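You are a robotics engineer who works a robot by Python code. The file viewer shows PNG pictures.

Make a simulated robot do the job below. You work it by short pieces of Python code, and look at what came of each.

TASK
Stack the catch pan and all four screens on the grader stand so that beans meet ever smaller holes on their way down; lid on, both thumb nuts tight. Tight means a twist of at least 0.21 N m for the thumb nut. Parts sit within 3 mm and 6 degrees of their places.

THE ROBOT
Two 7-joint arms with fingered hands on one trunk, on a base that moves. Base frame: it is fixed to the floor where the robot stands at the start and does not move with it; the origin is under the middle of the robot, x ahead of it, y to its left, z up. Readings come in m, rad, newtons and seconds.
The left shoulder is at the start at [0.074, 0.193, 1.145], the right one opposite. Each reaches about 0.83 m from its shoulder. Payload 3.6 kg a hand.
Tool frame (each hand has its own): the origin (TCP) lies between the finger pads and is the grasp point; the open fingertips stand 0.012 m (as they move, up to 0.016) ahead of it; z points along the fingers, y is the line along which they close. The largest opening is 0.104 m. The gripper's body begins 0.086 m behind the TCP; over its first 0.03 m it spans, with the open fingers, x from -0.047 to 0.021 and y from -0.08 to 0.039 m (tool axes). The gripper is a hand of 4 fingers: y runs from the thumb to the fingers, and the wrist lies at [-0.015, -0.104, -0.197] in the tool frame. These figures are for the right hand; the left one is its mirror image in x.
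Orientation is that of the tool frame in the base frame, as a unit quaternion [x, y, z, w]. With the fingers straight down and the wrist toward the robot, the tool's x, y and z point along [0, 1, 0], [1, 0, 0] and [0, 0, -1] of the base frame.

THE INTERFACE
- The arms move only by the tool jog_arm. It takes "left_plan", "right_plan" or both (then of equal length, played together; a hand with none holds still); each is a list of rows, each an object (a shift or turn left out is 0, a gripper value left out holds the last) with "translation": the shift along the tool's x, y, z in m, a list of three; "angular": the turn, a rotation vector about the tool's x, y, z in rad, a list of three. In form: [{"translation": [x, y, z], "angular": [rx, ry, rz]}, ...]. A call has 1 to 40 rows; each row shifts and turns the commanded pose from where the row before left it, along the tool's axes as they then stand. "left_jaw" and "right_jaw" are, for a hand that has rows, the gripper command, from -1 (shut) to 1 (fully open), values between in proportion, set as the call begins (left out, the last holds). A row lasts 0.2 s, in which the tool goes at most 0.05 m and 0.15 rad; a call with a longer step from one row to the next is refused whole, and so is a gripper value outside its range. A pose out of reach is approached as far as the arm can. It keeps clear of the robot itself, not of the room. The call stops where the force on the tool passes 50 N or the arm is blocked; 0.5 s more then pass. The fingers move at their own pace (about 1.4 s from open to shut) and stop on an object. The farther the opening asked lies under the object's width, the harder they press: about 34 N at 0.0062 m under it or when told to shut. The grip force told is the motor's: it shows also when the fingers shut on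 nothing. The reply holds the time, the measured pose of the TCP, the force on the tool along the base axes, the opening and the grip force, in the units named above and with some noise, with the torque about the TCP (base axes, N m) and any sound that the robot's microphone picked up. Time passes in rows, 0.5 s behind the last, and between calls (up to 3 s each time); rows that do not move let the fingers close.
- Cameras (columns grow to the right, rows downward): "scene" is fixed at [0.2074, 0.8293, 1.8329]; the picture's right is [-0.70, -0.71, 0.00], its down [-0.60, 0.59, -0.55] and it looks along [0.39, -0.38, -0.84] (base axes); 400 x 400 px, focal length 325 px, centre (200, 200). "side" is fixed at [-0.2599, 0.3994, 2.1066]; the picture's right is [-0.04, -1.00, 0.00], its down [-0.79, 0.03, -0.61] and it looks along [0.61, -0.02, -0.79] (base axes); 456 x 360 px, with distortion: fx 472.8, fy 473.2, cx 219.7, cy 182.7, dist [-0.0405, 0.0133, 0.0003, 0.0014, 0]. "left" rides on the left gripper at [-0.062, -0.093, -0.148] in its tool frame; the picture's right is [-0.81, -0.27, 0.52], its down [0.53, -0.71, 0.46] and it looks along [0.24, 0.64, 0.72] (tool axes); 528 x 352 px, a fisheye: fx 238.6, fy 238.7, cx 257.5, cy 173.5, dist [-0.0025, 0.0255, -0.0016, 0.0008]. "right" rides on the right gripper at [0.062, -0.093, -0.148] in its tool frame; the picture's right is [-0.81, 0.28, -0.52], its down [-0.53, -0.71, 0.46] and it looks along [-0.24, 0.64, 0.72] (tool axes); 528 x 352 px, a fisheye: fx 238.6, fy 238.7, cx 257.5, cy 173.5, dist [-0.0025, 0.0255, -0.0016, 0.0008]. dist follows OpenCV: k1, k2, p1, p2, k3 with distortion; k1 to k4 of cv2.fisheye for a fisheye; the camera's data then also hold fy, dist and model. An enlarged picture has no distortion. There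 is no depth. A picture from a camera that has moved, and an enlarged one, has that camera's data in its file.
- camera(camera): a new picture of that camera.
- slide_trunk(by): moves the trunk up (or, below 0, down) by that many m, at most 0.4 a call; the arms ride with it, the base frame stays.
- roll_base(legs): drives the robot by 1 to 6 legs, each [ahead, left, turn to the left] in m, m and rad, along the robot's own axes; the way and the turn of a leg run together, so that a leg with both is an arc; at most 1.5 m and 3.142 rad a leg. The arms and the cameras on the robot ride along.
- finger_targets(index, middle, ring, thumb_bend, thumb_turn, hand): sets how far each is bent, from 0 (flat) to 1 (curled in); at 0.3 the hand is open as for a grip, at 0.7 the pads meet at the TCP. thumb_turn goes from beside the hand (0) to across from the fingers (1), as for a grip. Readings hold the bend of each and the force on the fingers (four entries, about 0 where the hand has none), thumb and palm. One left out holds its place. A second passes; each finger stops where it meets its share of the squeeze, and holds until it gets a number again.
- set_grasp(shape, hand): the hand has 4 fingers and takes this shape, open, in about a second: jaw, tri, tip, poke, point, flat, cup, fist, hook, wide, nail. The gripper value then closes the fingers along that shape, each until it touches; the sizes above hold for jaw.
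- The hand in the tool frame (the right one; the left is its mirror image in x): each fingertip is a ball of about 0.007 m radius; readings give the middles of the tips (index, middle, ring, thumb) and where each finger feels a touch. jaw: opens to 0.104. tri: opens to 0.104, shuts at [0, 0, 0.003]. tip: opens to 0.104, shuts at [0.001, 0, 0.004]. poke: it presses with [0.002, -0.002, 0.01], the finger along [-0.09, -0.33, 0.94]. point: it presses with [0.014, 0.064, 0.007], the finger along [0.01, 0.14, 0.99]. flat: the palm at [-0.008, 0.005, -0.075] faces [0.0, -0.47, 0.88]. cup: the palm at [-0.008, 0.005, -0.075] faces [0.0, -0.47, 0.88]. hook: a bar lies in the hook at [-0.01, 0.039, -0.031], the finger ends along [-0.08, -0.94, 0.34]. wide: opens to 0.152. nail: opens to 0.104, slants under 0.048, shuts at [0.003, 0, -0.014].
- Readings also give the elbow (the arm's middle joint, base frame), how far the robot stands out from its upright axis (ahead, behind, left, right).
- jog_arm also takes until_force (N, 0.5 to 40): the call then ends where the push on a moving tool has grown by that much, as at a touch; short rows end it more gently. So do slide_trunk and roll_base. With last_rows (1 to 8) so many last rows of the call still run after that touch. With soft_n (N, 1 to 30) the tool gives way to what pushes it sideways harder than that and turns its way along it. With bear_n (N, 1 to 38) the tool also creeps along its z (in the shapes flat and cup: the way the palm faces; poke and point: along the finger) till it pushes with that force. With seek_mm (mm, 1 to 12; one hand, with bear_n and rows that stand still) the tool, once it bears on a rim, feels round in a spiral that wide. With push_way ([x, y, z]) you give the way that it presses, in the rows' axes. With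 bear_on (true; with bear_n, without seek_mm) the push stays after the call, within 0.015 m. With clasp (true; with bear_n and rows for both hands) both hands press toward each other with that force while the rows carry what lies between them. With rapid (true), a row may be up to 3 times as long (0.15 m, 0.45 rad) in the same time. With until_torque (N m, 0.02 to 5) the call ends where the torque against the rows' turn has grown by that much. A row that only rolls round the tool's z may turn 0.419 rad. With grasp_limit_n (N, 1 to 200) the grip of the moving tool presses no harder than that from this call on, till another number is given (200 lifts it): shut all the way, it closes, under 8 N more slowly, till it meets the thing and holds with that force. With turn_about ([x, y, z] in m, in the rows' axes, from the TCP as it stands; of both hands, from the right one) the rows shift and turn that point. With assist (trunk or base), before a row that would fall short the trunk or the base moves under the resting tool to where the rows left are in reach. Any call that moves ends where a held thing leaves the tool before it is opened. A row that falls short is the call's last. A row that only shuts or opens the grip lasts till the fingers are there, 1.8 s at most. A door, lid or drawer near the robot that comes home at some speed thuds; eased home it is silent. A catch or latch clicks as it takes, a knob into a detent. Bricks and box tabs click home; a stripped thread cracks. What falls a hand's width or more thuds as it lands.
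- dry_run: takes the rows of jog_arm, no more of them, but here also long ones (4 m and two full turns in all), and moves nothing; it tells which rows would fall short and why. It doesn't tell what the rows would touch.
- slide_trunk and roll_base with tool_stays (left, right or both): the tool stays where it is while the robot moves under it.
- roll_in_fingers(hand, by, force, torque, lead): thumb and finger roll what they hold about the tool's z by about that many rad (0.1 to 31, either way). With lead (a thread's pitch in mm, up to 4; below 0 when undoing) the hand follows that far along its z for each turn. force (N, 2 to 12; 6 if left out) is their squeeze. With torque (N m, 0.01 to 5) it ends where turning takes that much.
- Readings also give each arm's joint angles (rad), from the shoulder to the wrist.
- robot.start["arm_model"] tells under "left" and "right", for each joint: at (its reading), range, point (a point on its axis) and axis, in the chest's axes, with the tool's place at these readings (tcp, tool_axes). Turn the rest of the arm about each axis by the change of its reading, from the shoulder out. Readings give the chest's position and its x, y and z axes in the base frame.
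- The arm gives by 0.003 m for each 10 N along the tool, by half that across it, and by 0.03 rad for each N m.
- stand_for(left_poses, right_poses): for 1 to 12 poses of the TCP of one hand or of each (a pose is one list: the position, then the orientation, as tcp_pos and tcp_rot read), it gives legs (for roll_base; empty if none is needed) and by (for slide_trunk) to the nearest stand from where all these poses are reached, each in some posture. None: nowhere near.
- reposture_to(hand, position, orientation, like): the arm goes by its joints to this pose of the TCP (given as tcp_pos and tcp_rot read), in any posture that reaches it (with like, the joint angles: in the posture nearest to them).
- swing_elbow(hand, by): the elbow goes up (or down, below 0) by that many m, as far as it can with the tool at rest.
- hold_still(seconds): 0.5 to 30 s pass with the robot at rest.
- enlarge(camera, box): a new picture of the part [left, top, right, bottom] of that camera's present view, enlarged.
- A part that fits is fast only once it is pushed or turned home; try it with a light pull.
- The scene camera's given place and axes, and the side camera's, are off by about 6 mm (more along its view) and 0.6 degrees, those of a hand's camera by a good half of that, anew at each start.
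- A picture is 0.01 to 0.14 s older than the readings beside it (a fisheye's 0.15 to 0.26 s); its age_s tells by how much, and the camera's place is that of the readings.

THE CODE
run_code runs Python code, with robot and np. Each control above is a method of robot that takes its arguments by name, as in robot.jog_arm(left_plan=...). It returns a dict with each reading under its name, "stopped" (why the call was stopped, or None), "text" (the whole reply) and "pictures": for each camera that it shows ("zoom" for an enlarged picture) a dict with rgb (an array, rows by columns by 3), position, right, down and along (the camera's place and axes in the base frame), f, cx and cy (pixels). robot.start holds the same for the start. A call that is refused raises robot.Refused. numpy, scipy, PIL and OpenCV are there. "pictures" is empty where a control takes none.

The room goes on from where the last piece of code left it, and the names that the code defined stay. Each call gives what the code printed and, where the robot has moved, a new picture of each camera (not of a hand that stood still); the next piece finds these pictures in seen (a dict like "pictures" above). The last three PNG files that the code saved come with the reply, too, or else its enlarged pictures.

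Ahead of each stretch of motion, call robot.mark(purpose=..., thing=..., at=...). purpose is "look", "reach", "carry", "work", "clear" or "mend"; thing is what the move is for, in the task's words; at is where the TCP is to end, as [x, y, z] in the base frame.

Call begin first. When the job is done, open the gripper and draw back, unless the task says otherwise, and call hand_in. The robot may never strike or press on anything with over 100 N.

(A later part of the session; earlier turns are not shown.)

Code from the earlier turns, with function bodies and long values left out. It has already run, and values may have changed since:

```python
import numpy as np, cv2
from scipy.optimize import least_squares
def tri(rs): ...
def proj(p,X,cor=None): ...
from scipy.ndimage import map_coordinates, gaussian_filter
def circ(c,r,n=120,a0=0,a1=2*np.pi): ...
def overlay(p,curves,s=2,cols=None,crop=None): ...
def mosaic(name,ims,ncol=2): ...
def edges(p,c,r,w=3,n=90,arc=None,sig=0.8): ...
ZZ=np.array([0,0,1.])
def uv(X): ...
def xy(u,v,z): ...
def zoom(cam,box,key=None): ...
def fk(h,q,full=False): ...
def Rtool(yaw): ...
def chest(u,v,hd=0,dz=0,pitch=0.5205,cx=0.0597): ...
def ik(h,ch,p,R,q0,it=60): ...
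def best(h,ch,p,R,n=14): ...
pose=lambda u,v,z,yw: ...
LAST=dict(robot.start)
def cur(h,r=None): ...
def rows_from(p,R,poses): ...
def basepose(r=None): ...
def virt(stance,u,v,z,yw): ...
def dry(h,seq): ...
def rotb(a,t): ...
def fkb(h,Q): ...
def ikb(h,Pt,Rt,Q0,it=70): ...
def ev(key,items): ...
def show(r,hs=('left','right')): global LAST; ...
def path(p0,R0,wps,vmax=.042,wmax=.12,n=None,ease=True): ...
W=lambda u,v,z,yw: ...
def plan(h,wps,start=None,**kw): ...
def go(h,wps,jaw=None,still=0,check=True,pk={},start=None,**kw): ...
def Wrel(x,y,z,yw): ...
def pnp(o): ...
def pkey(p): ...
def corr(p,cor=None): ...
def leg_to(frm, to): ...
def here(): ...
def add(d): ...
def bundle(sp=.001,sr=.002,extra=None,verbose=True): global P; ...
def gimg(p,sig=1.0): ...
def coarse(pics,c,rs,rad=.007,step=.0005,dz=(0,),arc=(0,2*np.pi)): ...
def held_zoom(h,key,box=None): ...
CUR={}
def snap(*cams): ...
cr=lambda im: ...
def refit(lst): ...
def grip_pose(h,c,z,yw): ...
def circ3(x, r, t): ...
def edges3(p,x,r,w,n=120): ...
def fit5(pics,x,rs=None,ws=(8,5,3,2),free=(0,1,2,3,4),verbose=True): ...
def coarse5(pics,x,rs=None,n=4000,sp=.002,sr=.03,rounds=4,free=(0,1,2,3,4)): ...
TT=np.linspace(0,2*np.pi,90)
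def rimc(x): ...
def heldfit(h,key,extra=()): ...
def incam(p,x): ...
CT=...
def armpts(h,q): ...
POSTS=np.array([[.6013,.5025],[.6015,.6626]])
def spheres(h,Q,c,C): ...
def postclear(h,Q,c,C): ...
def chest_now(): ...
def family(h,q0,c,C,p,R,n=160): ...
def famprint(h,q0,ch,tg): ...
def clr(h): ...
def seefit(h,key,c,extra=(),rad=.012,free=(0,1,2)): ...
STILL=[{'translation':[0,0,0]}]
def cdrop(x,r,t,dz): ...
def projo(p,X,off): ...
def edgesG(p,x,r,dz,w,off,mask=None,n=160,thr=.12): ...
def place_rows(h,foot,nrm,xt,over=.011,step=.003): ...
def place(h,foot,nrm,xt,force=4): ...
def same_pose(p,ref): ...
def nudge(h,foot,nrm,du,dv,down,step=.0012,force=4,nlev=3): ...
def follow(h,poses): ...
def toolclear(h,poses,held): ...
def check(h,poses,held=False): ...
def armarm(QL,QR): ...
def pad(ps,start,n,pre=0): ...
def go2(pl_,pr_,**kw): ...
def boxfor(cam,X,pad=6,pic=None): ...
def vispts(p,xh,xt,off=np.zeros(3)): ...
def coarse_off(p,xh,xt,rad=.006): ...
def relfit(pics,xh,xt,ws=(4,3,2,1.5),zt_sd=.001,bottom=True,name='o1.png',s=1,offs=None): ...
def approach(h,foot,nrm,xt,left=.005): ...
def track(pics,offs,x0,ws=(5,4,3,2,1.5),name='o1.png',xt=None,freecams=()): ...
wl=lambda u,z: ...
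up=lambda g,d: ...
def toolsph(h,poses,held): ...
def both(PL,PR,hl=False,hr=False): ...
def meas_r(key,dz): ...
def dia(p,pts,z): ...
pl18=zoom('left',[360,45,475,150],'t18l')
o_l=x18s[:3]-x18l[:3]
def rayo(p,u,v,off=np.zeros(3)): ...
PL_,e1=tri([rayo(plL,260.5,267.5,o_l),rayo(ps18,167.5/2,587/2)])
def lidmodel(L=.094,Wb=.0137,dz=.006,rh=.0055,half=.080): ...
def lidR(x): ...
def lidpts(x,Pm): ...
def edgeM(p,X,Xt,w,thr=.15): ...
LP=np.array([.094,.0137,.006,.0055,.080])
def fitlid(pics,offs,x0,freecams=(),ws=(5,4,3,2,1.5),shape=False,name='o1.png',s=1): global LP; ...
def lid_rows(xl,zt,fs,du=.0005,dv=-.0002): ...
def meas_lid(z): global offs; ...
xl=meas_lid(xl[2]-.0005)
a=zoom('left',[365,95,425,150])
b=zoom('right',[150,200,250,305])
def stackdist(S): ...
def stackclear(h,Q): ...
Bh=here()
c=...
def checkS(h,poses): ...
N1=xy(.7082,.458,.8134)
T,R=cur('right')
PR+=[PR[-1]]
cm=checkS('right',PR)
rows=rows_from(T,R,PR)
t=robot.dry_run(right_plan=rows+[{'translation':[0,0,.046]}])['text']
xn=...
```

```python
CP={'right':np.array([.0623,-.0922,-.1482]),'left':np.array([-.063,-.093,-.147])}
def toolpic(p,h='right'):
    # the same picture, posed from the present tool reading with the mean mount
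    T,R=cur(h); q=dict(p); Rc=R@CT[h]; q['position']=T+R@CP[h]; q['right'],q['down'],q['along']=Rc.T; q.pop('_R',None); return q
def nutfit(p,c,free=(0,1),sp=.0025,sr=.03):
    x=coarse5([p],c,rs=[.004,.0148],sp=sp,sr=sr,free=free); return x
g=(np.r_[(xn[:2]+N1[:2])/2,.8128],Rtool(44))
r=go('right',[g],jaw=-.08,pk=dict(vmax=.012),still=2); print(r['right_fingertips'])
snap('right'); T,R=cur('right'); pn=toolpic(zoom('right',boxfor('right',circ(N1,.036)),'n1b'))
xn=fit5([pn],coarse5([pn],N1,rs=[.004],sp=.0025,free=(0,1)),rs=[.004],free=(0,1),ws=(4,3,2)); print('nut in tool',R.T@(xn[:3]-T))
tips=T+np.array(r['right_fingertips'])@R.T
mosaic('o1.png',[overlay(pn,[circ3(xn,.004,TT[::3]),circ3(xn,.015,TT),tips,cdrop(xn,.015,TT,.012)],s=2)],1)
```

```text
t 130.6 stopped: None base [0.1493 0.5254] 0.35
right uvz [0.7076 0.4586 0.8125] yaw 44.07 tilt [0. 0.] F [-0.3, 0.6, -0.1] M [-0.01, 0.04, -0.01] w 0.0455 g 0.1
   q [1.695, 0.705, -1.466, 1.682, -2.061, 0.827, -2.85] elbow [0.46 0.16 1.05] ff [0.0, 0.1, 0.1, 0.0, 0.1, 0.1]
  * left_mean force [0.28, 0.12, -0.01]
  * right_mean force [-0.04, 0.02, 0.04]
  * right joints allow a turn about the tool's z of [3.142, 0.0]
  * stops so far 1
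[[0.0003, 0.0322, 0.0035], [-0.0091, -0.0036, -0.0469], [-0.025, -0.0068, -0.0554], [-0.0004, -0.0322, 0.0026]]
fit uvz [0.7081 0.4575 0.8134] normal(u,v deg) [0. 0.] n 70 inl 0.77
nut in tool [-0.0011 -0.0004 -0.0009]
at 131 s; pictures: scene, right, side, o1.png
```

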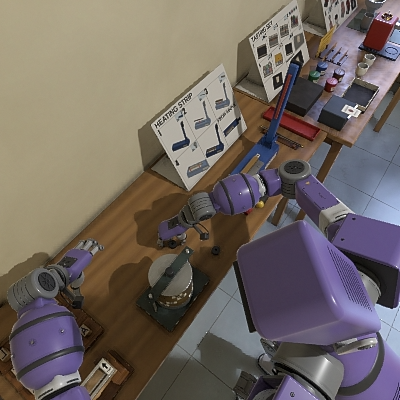

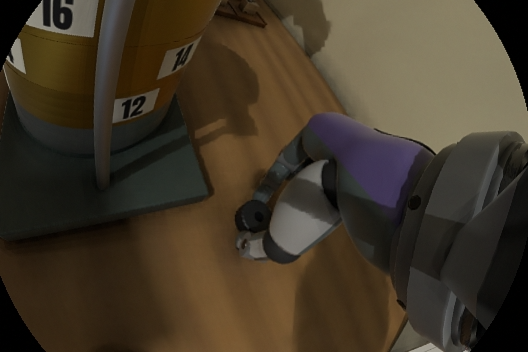

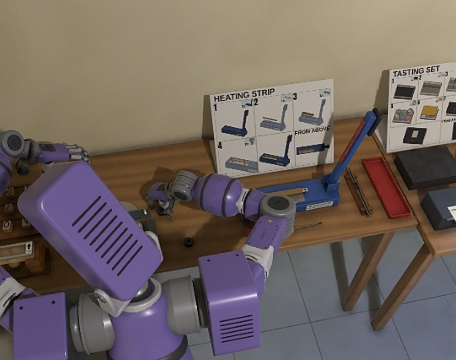

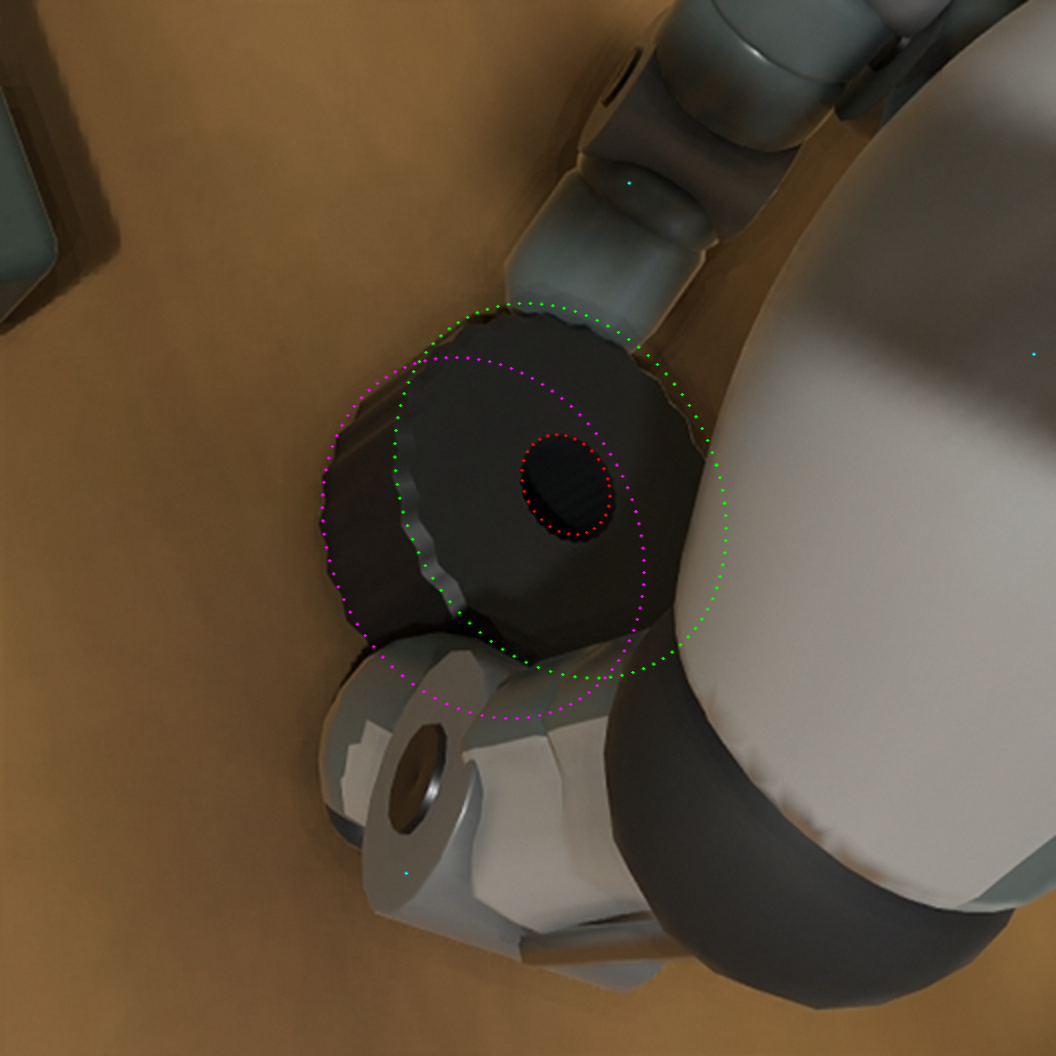

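```python
r=show(robot.hold_still(seconds=.5),('right',)); print(r['right_fingertips'],r['right_bend'])
snap('right','scene'); T,R=cur('right'); pn2=toolpic(zoom('right',boxfor('right',circ(N1,.036)),'n1c'))
tips=T+np.array(r['right_fingertips'])@R.T
ps=zoom('scene',[145,210,212,277])
mosaic('o1.png',[overlay(pn2,[circ3(xn,.004,TT[::3]),circ3(xn,.015,TT),tips],s=1),overlay(ps,[tips],s=1)],2)
```

```text
t 131.1 stopped: None base [0.1493 0.5254] 0.35
right uvz [0.7077 0.4584 0.8126] yaw 44.07 tilt [0. 0.] F [-0.2, 0.2, 0.3] M [-0.02, -0.02, 0.03] w 0.0478 g 0.1
   q [1.695, 0.705, -1.466, 1.682, -2.061, 0.827, -2.85] elbow [0.46 0.16 1.05] ff [0.1, 0.0, 0.0, 0.0, 0.1, 0.1]
  * left_mean force [-0.39, 0.06, 0.08]
  * right_mean force [0.31, -0.32, 0.03]
  * stops so far 1
[[0.0003, 0.0315, 0.0037], [-0.0091, -0.0036, -0.0469], [-0.025, -0.0068, -0.0554], [-0.0004, -0.0322, 0.0026]] [0.51, 0.93, 0.95, 0.51, 1.0]
at 131 s; pictures: scene, side, o1.png
```

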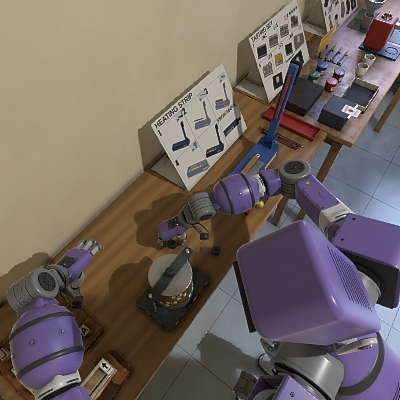

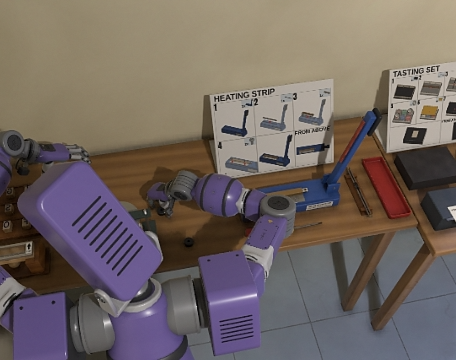

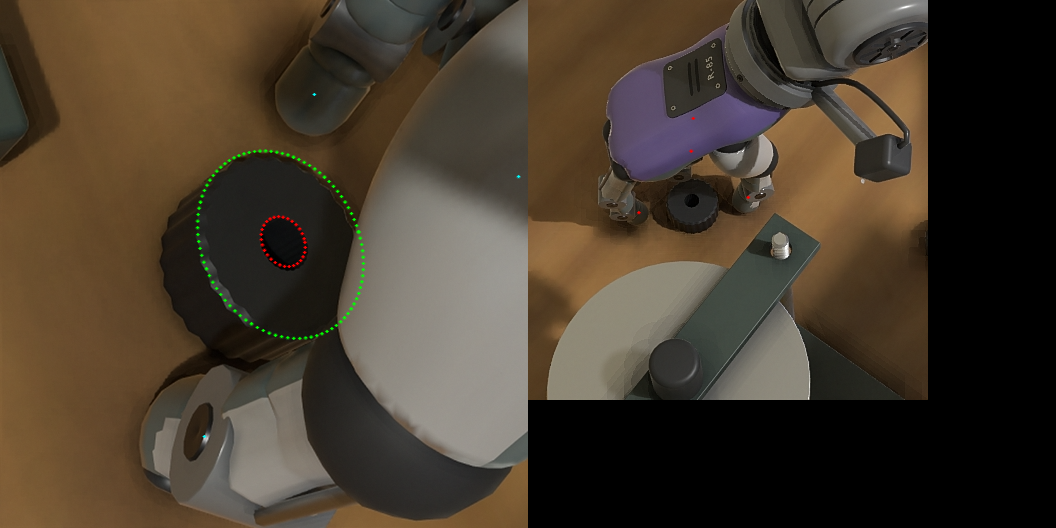

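```python
r=show(robot.jog_arm(right_plan=[{'translation':[-.0009,0,0]}]+STILL*4,right_jaw=-1,grasp_limit_n=12),('right',))
if r['right_grasp_force']<9: r=show(robot.jog_arm(right_plan=STILL,right_jaw=-1),('right',))
print(r['right_fingertips'])
snap('right'); T,R=cur('right'); pn=toolpic(zoom('right',boxfor('right',circ(N1,.03)),'n1d'))
xn=fit5([pn],coarse5([pn],N1,rs=[.004],sp=.0025,free=(0,1)),rs=[.004],free=(0,1),ws=(4,3,2)); print('nut in tool',R.T@(xn[:3]-T))
mosaic('o1.png',[overlay(pn,[circ3(xn,.004,TT[::3]),circ3(xn,.015,TT),cdrop(xn,.015,TT,.012)],s=1)],1)
```

```text
t 133.6 stopped: None base [0.1493 0.5254] 0.35
right uvz [0.7072 0.4563 0.8124] yaw 44.07 tilt [0. 0.] F [0.4, 0.9, 0.3] M [0.03, 0.0, 0.01] w 0.0246 g 12.0
   q [1.696, 0.707, -1.466, 1.679, -2.058, 0.826, -2.854] elbow [0.46 0.16 1.05] ff [11.6, 0.1, 0.0, 0.0, 11.6, 0.1]
  * left_mean force [0.03, 0.11, -0.28]
  * right_mean force [-0.22, 0.11, -0.03]
  * right_touch [[0.0004, 0.013, 0.0046], None, None, [0.0003, -0.0151, 0.0038]]
  * right joints allow a turn about the tool's z of [3.142, 0.0]
  * stops so far 1
[[-0.0003, 0.0171, 0.0043], [-0.0077, -0.0021, -0.0574], [-0.0253, -0.0058, -0.0657], [0.0001, -0.0213, 0.0034]]
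fit uvz [0.7064 0.4558 0.8134] normal(u,v deg) [0. 0.] n 66 inl 0.82
nut in tool [ 0.0002 -0.0009 -0.001 ]
at 134 s; pictures: scene, right, side, o1.png
```

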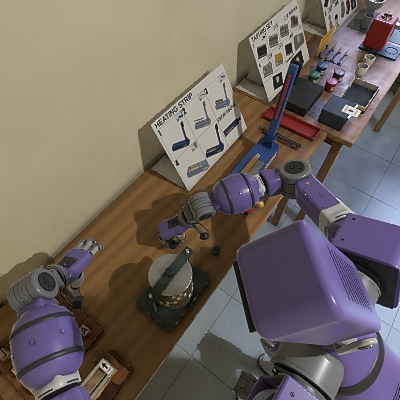

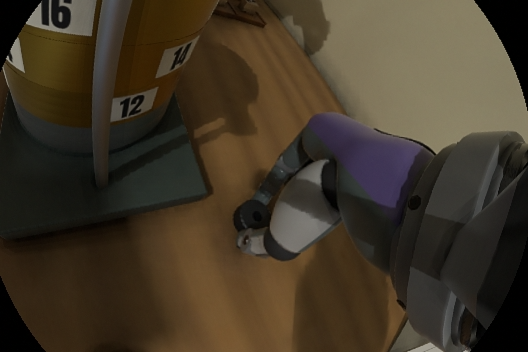

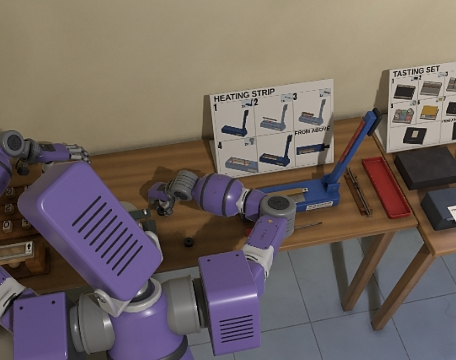

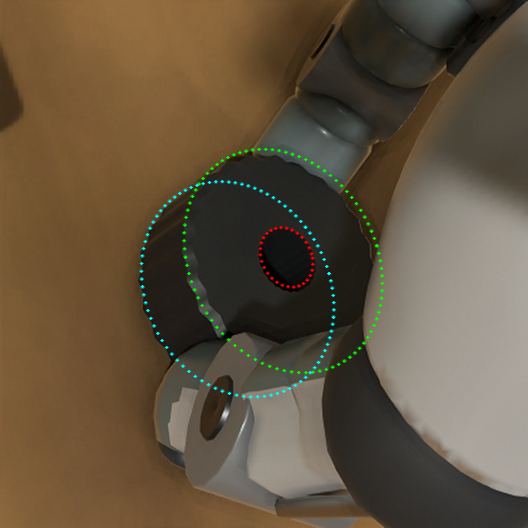

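```python
T,R=cur('right'); Rp=Rtool(15); tp=(np.r_[PL_[:2],1.002]-Rp@np.array([.0002,-.0009,0]),Rp)
PR=path(T,R,[(T+[0,0,.08],Rtool(44)),W(.70,.48,1.005,41),W(.65,.585,1.03,26),tp]); PR+=[PR[-1]]*3
cm=checkS('right',PR); c1,c2=both([cur('left')]*len(PR),PR); rows=rows_from(T,R,PR)
t=robot.dry_run(right_plan=rows)['text']; print(t[:150])
if t.startswith('every') and cm>.02 and c2>.03:
    robot.mark(purpose='carry',thing='thumb nut',at=[float(v) for v in np.r_[PL_[:2],.99]])
    r=show(robot.jog_arm(right_plan=rows),('right',))
    snap('right','left','scene'); T,R=cur('right'); cn=T+R@np.array([.0002,-.0009,-.001])
    NB=[225,185,290,250]; pn=toolpic(zoom('right',NB)); LBn=boxfor('left',np.vstack([circ(cn,.02),circ(PL_-[0,0,.01],.012)]),pad=4); pl=same_pose(zoom('left',LBn),pl18); SBn=[120,258,187,325]; ps=zoom('scene',SBn)
    cs=lambda o:[circ(cn,.004,30)-o,circ(cn,.015,60)-o,circ(PL_,.004,30)-o]
    mosaic('o1.png',[overlay(pn,cs(0),s=1),overlay(pl,cs(o_l),s=1),overlay(ps,cs(0),s=1)],3)
```

```text
arm-stack [ 29  40  62  74  94 112 114 114 108  99  91  84  84  84  84]
left arm-post [174 174 174 174 174 174 174 174 174 174 174 174 174 174 174] 
   hand-post [161 161 161 161 161 161 161 161 161 161 161 161 161 161 161]
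right arm-post [ 43  52  77  90 107 120 118 120 128 109  91  83  83  83  83] 
   hand-post [81 81 81 86 81 66 39 40 69 74 65 65 65 65 65]
arm-arm [178 160 140 121 107  88  67  51  50  58  72  77  77  77  77]
every row is in reach
right fingertips at the last pose, as now bent (base frame): [[0.507, 0.759, 0.997], [0.492, 0.743, 1.059], [0.497, 0.727, 1.066
t 136.7 stopped: None base [0.1493 0.5254] 0.35
right uvz [0.6029 0.665  1.0016] yaw 14.82 tilt [ 0.09 -0.24] F [0.3, 0.5, 0.1] M [0.0, 0.0, 0.0] w 0.0246 g 12.0
   q [2.14, 0.079, -1.456, 1.84, -2.133, 1.62, -1.679] elbow [0.54 0.34 1.17] ff [11.5, 0.0, 0.1, 0.1, 11.5, 0.0]
  * left_mean force [0.29, 0.08, -0.13]
  * right_mean force [-0.12, 0.03, -0.08]
  * right_touch [[-0.0007, 0.0134, 0.003], None, None, [0.001, -0.016, 0.0033]]
  * right joints allow a turn about the tool's z of [1.222, -1.047]
  * stops so far 1
at 137 s; pictures: scene, right, side, o1.png
```

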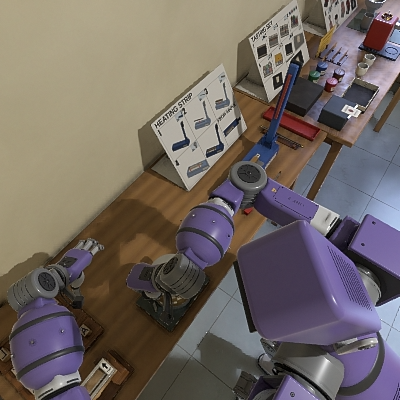

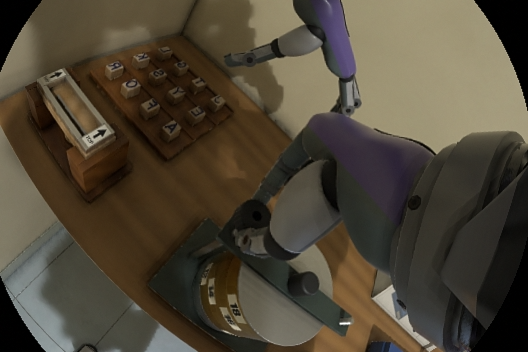

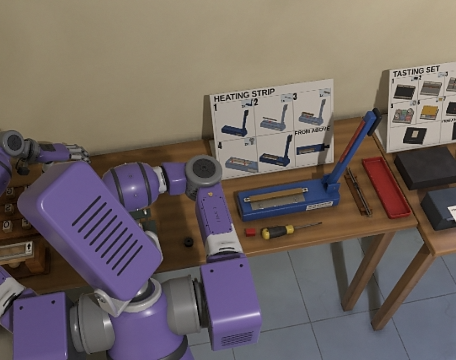

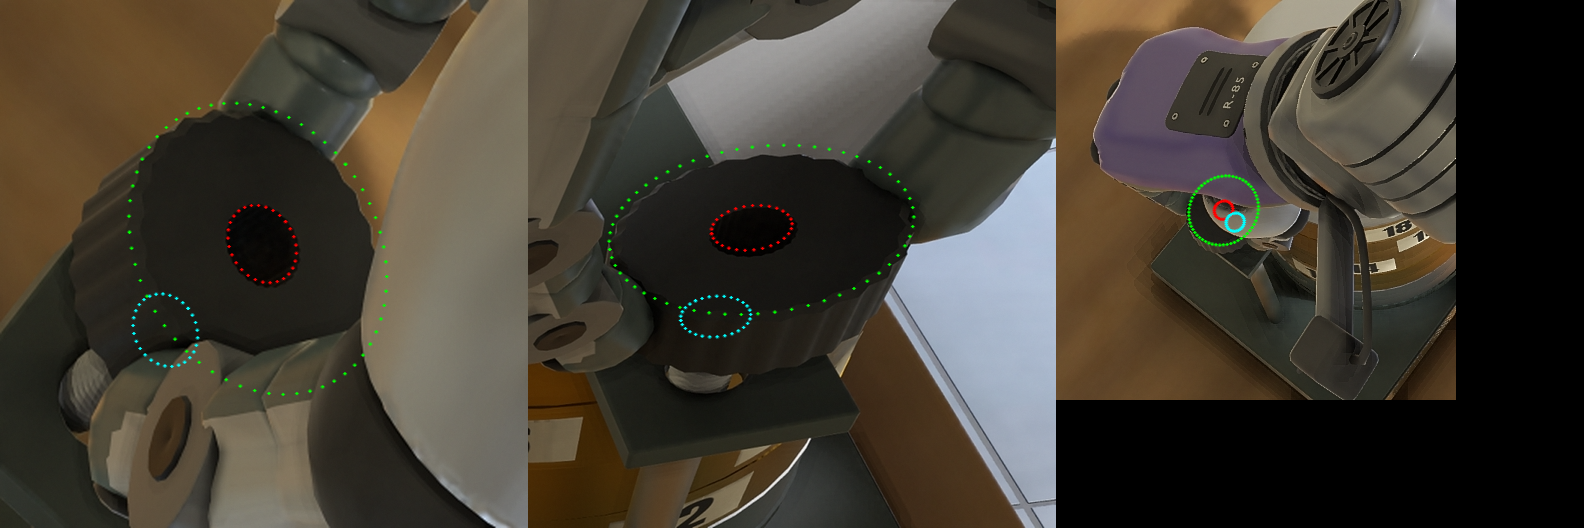

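```python
def holefit(p,c0,off,free=(0,1)):
    # dark hole of the nut, fitted as a small circle; returns the ray through its middle
    q=dict(p); x=coarse5([q],np.asarray(c0)-off,rs=[.0042],sp=.002,free=free,n=2000); x=fit5([q],x,rs=[.0042],free=free,ws=(4,3,2),verbose=False)
    o,_=corr(p); d=x[:3]-o; return (o+off,d/np.linalg.norm(d)),x
def nutmeas(post,LBn,lidbox=[190,195,365,352],name='o1.png'):
    T,R=cur('right'); cn=T+R@np.array([.0002,-.0009,-.001])
    pa=toolpic(zoom('right',lidbox)); pn=toolpic(zoom('right',NB)); pl=same_pose(zoom('left',LBn),pl18)
    # offset of the right camera from the lid (pose held)
    X=lidpts(XL,lidmodel(*LP)[0]); g=np.arange(-.005,.00501,.0005); D=np.array([[a,b,z] for a in g for b in g for z in g[::2]])
    q=proj(pa,(X[None,::2]-D[:,None]).reshape(-1,3))-.5; off=D[map_coordinates(np.minimum(gimg(pa),.25),[q[:,1],q[:,0]],order=1).reshape(len(D),-1).mean(1).argmax()]
    Pm,Tg=lidmodel(*LP)
    for w in (4,3,2,1.5):
        e=edgeM(pa,X-off,lidpts(XL,Pm+1e-4*Tg)-off,w)
        s=least_squares(lambda o:((proj(pa,X[e[0]]-o)-e[1])*e[2]).sum(1),off,loss='cauchy',f_scale=.6,x_scale=.01); off=s.x
    print('right cam off',np.round(off*1000,1),len(s.fun),np.mean(abs(s.fun)<.8).round(2))
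    r1,x1=holefit(pn,cn,np.zeros(3)); r1=(r1[0]+off,r1[1]); r2,x2=holefit(pl,cn+off,o_l)
    Xn,e=tri([r1,r2]); print('nut top',uv(Xn),e,'post-nut (mm)',np.round(uv(post-Xn)*1000,2),'in tool',R.T@(Xn-off-T))
    cs=lambda o:[circ(Xn,.0042,30)-o,circ(Xn,.0146,60)-o,circ(Xn-[0,0,.012],.0148,60)-o,circ(post,.004,30)-o]
    mosaic(name,[overlay(pa,[X-off],s=1),overlay(pn,cs(off),s=1),overlay(pl,cs(o_l),s=1)],3); return Xn,off,pn,pl
pl_=same_pose(zoom('left',[360,10,480,150]),pl18); ps_=zoom('scene',[136,240,213,317])
XL,_=fitlid([ps_,pl_],[np.zeros(3),o_l],xl,ws=(2,1.5),name=None); print(uv(xl[:3])); XL=xl
Xn,off,pn,pl=nutmeas(PL_,LBn)
```

```text
lid [0.6015 0.5815 0.9643] rot(u,v,z deg) [-0.41  0.13  1.04] offs [-0.   0.  -0.  -0.1  2.6 -0.9] [(104, 0.76), (131, 0.81)]
  postL-hole [ 1.56  1.   18.78] postR-hole [-1.46  0.92 17.79]
[0.6014 0.5815 0.9642]
right cam off [0.8 1.8 1.3] 177 0.88
nut top [0.6026 0.6667 1.0041] [np.float64(0.2), np.float64(0.2)] post-nut (mm) [ -1.06  -4.15 -24.54] in tool [ 0.0004 -0.0013 -0.0012]
at 137 s; pictures: o1.png
```

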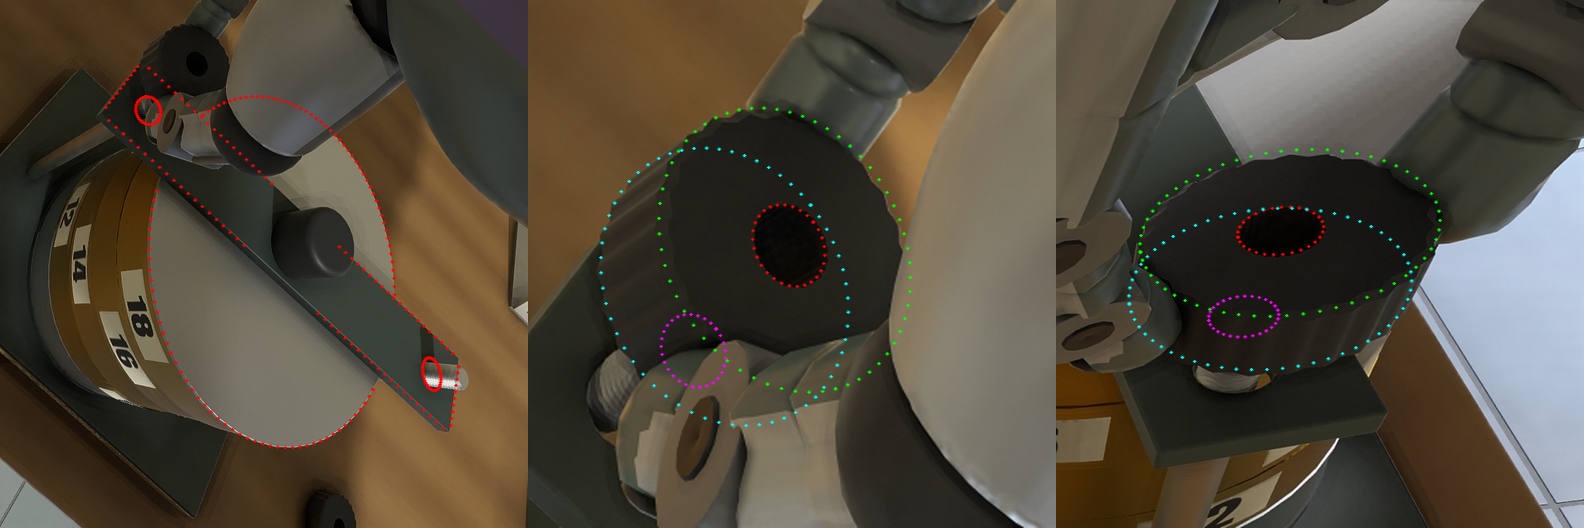

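```python
def rel(h,ds):
    T,R=cur(h); return rows_from(T,R,[(T+d,R) for d in ds])
d=PL_-Xn+[0,0,.015]
r=show(robot.jog_arm(right_plan=rel('right',[d*[f,f,g] for f,g in [(.5,.3),(.9,.75),(1,1),(1,1),(1,1)]])),('right',))
Xn,off,pn,pl=nutmeas(PL_,LBn)
```

```text
t 137.8 stopped: None base [0.1493 0.5254] 0.35
right uvz [0.6028 0.6599 0.9917] yaw 14.82 tilt [ 0.02 -0.32] F [0.2, -0.3, -0.3] M [0.0, 0.01, -0.01] w 0.0246 g 12.7
   q [2.124, 0.094, -1.473, 1.862, -2.152, 1.611, -1.669] elbow [0.54 0.33 1.16] ff [11.6, 0.0, 0.0, 0.1, 11.6, 0.0]
  * left_mean force [-0.08, 0.02, 0.28]
  * right_mean force [0.24, -0.11, -0.33]
  * right_touch [[0.0001, 0.0132, 0.0048], None, None, [0.0005, -0.016, 0.0032]]
  * right joints allow a turn about the tool's z of [1.396, -1.047]
  * stops so far 1
right cam off [0.8 1.4 0.3] 187 0.83
nut top [0.6019 0.6615 0.9937] [np.float64(0.4), np.float64(0.4)] post-nut (mm) [ -0.36   1.11 -14.16] in tool [ 0.0007 -0.0017 -0.0017]
at 138 s; pictures: scene, right, side, o1.png
```

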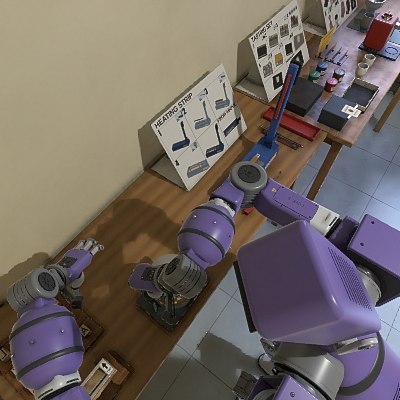

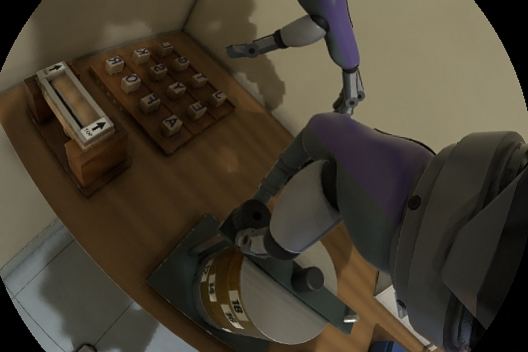

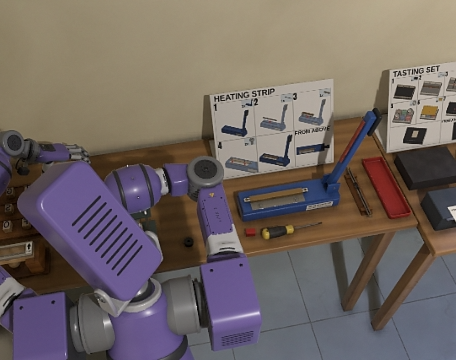

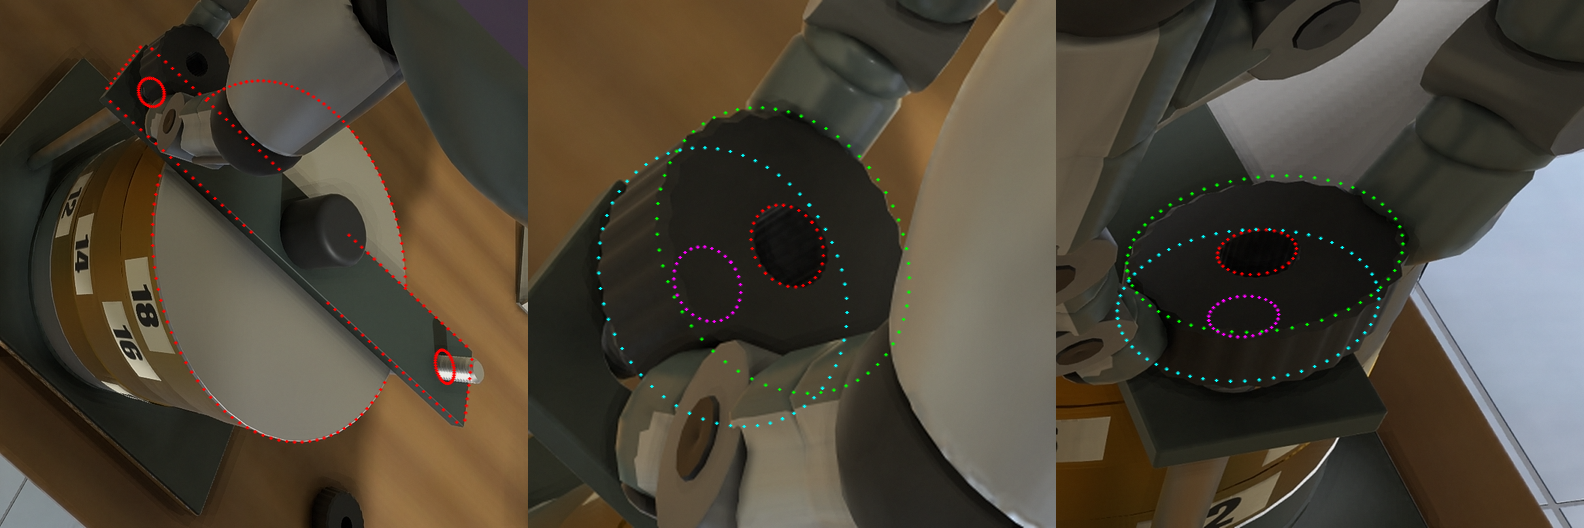

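```python
d=xy(-.0003,.0009,0)
r=show(robot.jog_arm(right_plan=rel('right',[d]+[d-ZZ*.001*k for k in range(1,10)]),until_force=3),('right',))
Xn,off,pn,pl=nutmeas(PL_,LBn)
```

```text
t 140.3 stopped: None base [0.1493 0.5254] 0.35
right uvz [0.6032 0.66   0.9821] yaw 14.82 tilt [ 0.09 -0.24] F [-0.5, 0.1, 0.3] M [-0.01, 0.0, 0.01] w 0.0242 g 12.6
   q [2.11, 0.096, -1.491, 1.868, -2.171, 1.6, -1.658] elbow [0.53 0.33 1.16] ff [11.2, 0.0, 0.0, 0.0, 11.2, 0.0]
  * right_touch [[-0.0002, 0.0134, 0.0039], None, None, [0.002, -0.0157, 0.0021]]
  * right joints allow a turn about the tool's z of [1.396, -1.047]
  * stops so far 1
right cam off [0.3 1.7 0.7] 172 0.81
nut top [0.6016 0.6628 0.9847] [np.float64(0.5), np.float64(0.5)] post-nut (mm) [-0.01 -0.22 -5.17] in tool [ 0.0016 -0.0018 -0.002 ]
at 140 s; pictures: scene, right, side, o1.png
```

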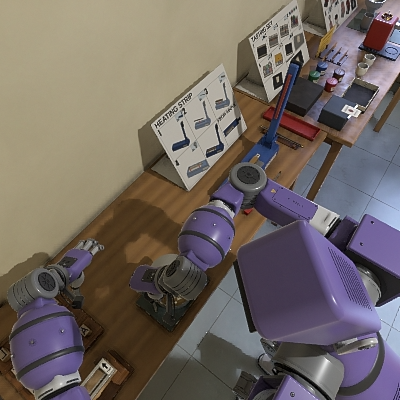

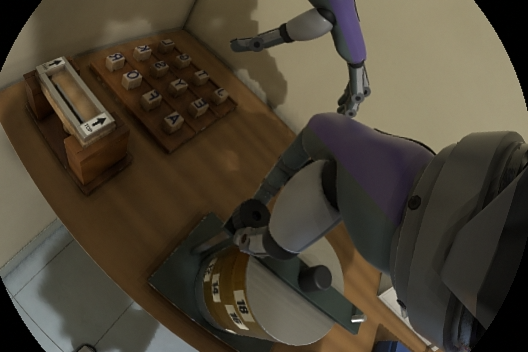

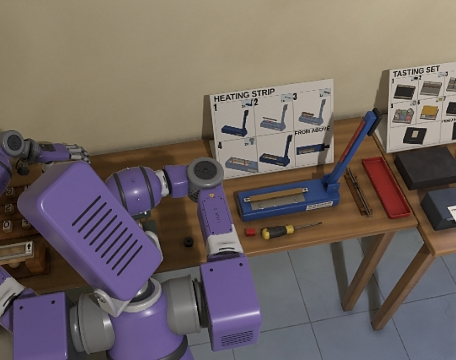

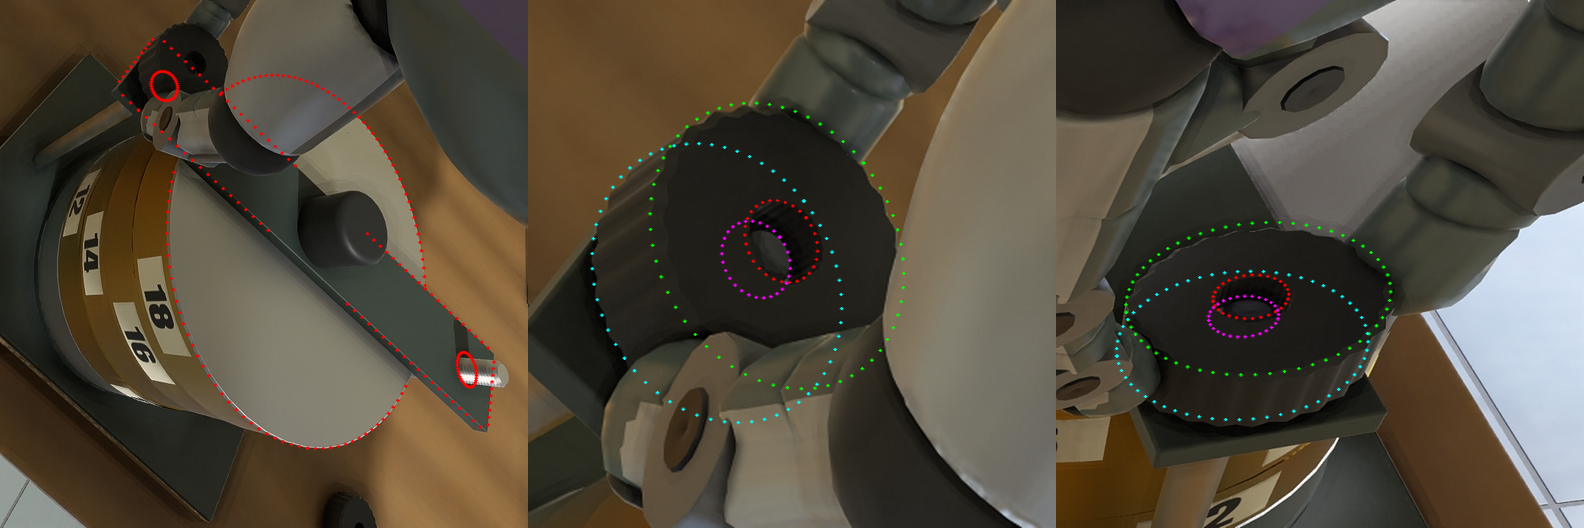

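```python
r=show(robot.jog_arm(right_plan=rel('right',[-ZZ*.001*k for k in range(1,10)]),until_force=3),('right',))
Xn,off,pn,pl=nutmeas(PL_,LBn); print('gap to bar (mm)',(Xn[2]-.012-XL[2])*1000)
```

```text
t 141.7 stopped: stopped in row 4 (right hand): the force on the tool changed by as much as was asked; the commanded pose now lies on the row's line, as far along as the tool got base [0.1493 0.5254] 0.35
right uvz [0.6033 0.6612 0.9808] yaw 14.82 tilt [ 0.09 -0.24] F [-0.7, -0.9, -0.5] M [0.03, 0.0, -0.01] w 0.0239 g 12.1
   q [2.108, 0.094, -1.494, 1.864, -2.173, 1.599, -1.658] elbow [0.54 0.34 1.16] ff [11.0, 0.0, 0.0, 0.0, 12.0, 0.0]
  * right_touch [[-0.0001, 0.0128, 0.004], None, None, [0.0013, -0.0164, 0.0028]]
  * right joints allow a turn about the tool's z of [1.396, -1.047]
  * stops so far 1
  * stopped in row 4 (right hand) the force on the tool changed by as much as was asked; the commanded pose now lies on the row's line, as far along as the tool got
right cam off [-0.8  1.9  1.1] 164 0.88
nut top [0.6016 0.6632 0.9831] [np.float64(0.1), np.float64(0.1)] post-nut (mm) [-0.08 -0.59 -3.54] in tool [ 0.0002 -0.0011 -0.0012]
gap to bar (mm) 6.930703695461449
at 142 s; pictures: scene, side, o1.png
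```

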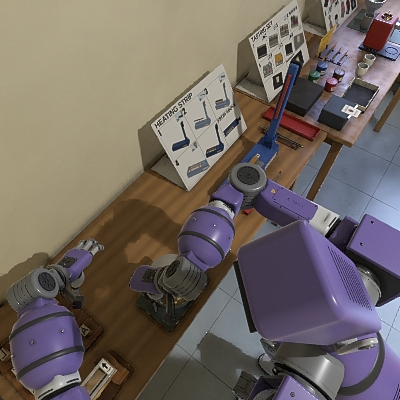

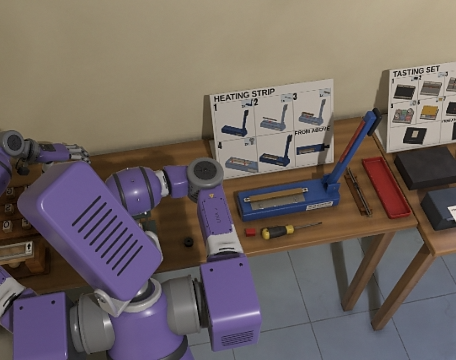

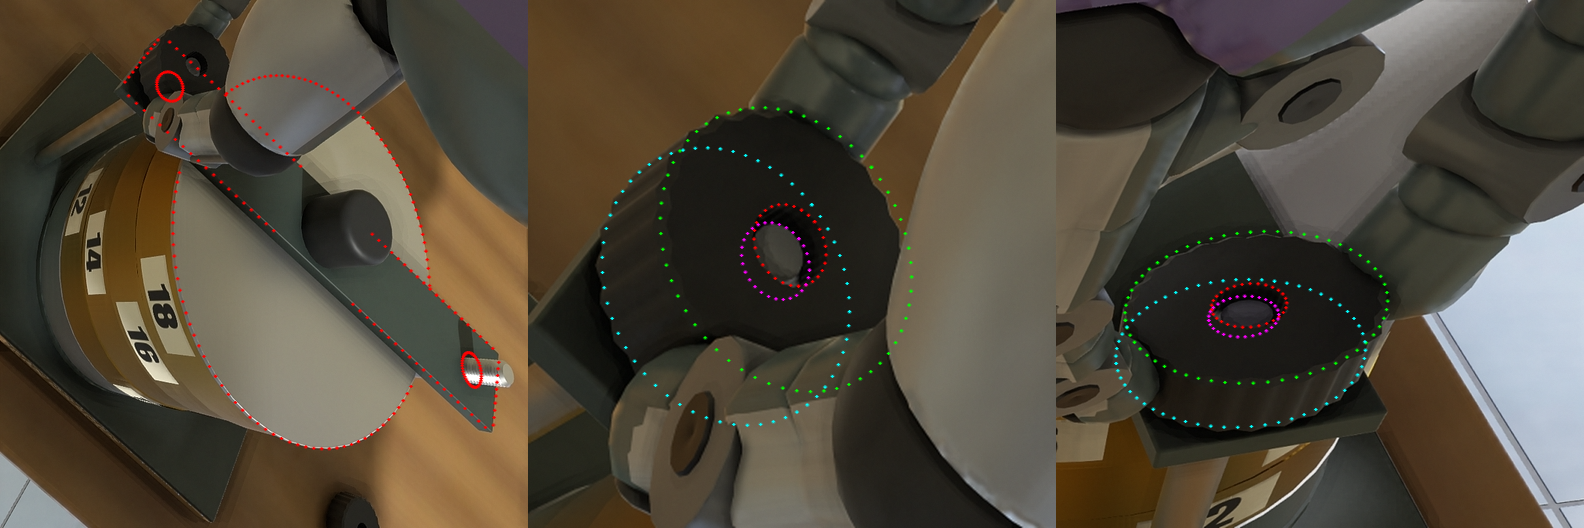

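```python
print(LAST['text'])
snap('left','right','scene')
pl=zoom('left',LBn); pn=zoom('right',NB)
mosaic('a.png',[pl['rgb'],pn['rgb'],CUR['left']['rgb'],CUR['right']['rgb']],2)
print(pl['rgb'].shape,pn['rgb'].shape)
```

```text
time_s: 141.7
left_tcp_pos: [0.6311, 0.8309, 1.0038]
left_tcp_rot: [0.955, 0.296, -0.002, 0.002]
left_contact_force: [0.0, -0.5, 0.3]
left_moment: [-0.02, -0.01, -0.01]
left_gripper_width: 0.1444
left_grasp_force: 0.1
left_shape: wide
left_bend: [0.17, 0.18, 0.16, 0.0, 1.0]
left_finger forces: [0.0, 0.0, 0.1, 0.0, 0.0, 0.0]
left_fingertips: [[-0.0062, 0.0792, -0.0103], [0.0115, 0.0798, -0.0104], [0.0284, 0.0801, -0.0141], [0.0004, -0.08, -0.0121]]
left_joint angles: [2.217, 0.813, -1.613, 1.281, 2.065, -1.145, -0.738]
left_elbow: [0.3007, 0.9834, 1.1768]
right_tcp_pos: [0.4911, 0.7483, 0.9808]
right_tcp_rot: [0.545, 0.838, -0.001, 0.002]
right_contact_force: [-0.7, -0.9, -0.5]
right_moment: [0.03, 0.0, -0.01]
right_gripper_width: 0.0239
right_grasp_force: 12.1
right_shape: tip
right_bend: [0.62, 1.0, 1.0, 0.59, 1.0]
right_finger forces: [11.0, 0.0, 0.0, 0.0, 12.0, 0.0]
right_fingertips: [[-0.0003, 0.0171, 0.0043], [-0.0082, -0.002, -0.0582], [-0.0256, -0.0048, -0.0655], [0.0004, -0.0208, 0.0028]]
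right_touch: [[-0.0001, 0.0128, 0.004], -, -, [0.0013, -0.0164, 0.0028]]
right_joint angles: [2.108, 0.094, -1.494, 1.864, -2.173, 1.599, -1.658]
right_elbow: [0.4772, 0.4162, 1.1594]
right joints allow a turn about the tool's z of: [1.396, -1.047]
trunk travel left (down, up): [-0.382, 0.154]
robot x, y, heading: [0.0643, 0.5424, 0.165]
stands out: [0.678, 0.264, 0.463, 0.26]
chest position: [0.1183, 0.5516, 1.1582]
chest axes: [[0.858, 0.1405, -0.4941], [-0.1615, 0.9869, 0.0001], [0.4876, 0.0798, 0.8694]]
stops so far: 1
stopped in row 4 (right hand): the force on the tool changed by as much as was asked; the commanded pose now lies on the row's line, as far along as the tool got
(528, 528, 3) (528, 528, 3)
at 142 s; pictures: a.png
```

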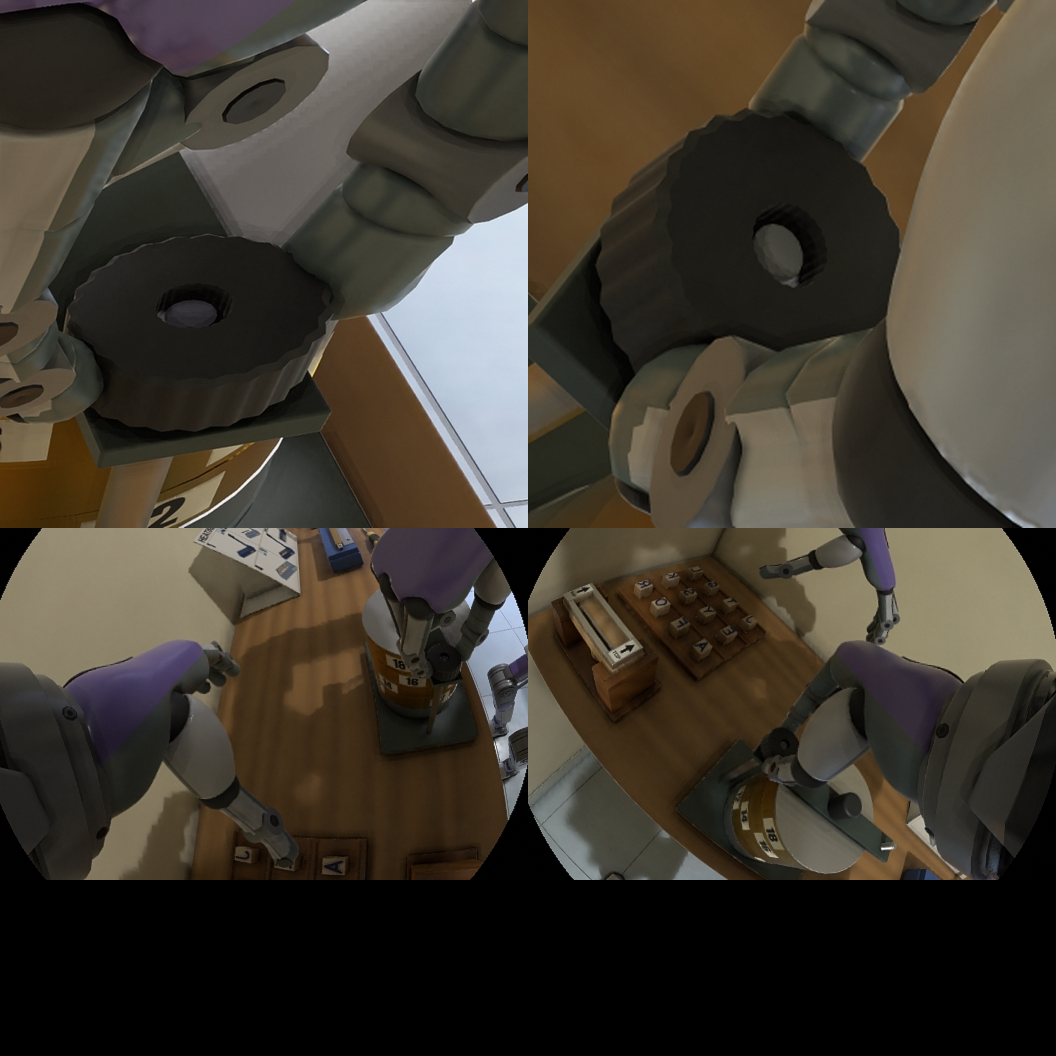

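```python
T,R=cur('right')
robot.mark(purpose='work',thing='left thumb nut',at=[float(x) for x in T-[0,0,.006]])
r=show(robot.roll_in_fingers(hand='right',by=9.0,lead=1.25,force=6,torque=0.08),('right',))
print(r['text'][-600:])
snap('left','right')
pl=zoom('left',LBn); pn=zoom('right',NB)
mosaic('a.png',[pl['rgb'],pn['rgb']],2)
```

```text
t 169.9 stopped: None base [0.1493 0.5254] 0.35
right uvz [0.6019 0.6614 0.9791] yaw 14.82 tilt [ 0.02 -0.32] F [-0.1, -0.5, 0.5] M [0.02, 0.0, 0.01] w 0.0311 g 0.1
   q [2.105, 0.093, -1.496, 1.862, -2.176, 1.597, -1.656] elbow [0.54 0.34 1.16] ff [0.0, 0.1, 0.0, 0.0, 0.1, 0.0]
  * stops so far 1
  * fingers rolled 9.006
  * strokes 14
ight_finger forces: [0.0, 0.1, 0.0, 0.0, 0.1, 0.0]
right_fingertips: [[0.0079, 0.021, 0.0037], [-0.0087, -0.0024, -0.051], [-0.0249, -0.006, -0.0584], [-0.0062, -0.0236, 0.0032]]
right_joint angles: [2.105, 0.093, -1.496, 1.862, -2.176, 1.597, -1.656]
right_elbow: [0.476, 0.4169, 1.1572]
trunk travel left (down, up): [-0.382, 0.154]
robot x, y, heading: [0.0643, 0.5424, 0.165]
stands out: [0.678, 0.264, 0.463, 0.26]
chest position: [0.1184, 0.5517, 1.1582]
chest axes: [[0.8579, 0.1404, -0.4942], [-0.1615, 0.9869, 0.0], [0.4877, 0.0798, 0.8694]]
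stops so far: 1
fingers rolled: 9.006
strokes: 14
at 170 s; pictures: scene, right, side, a.png
```

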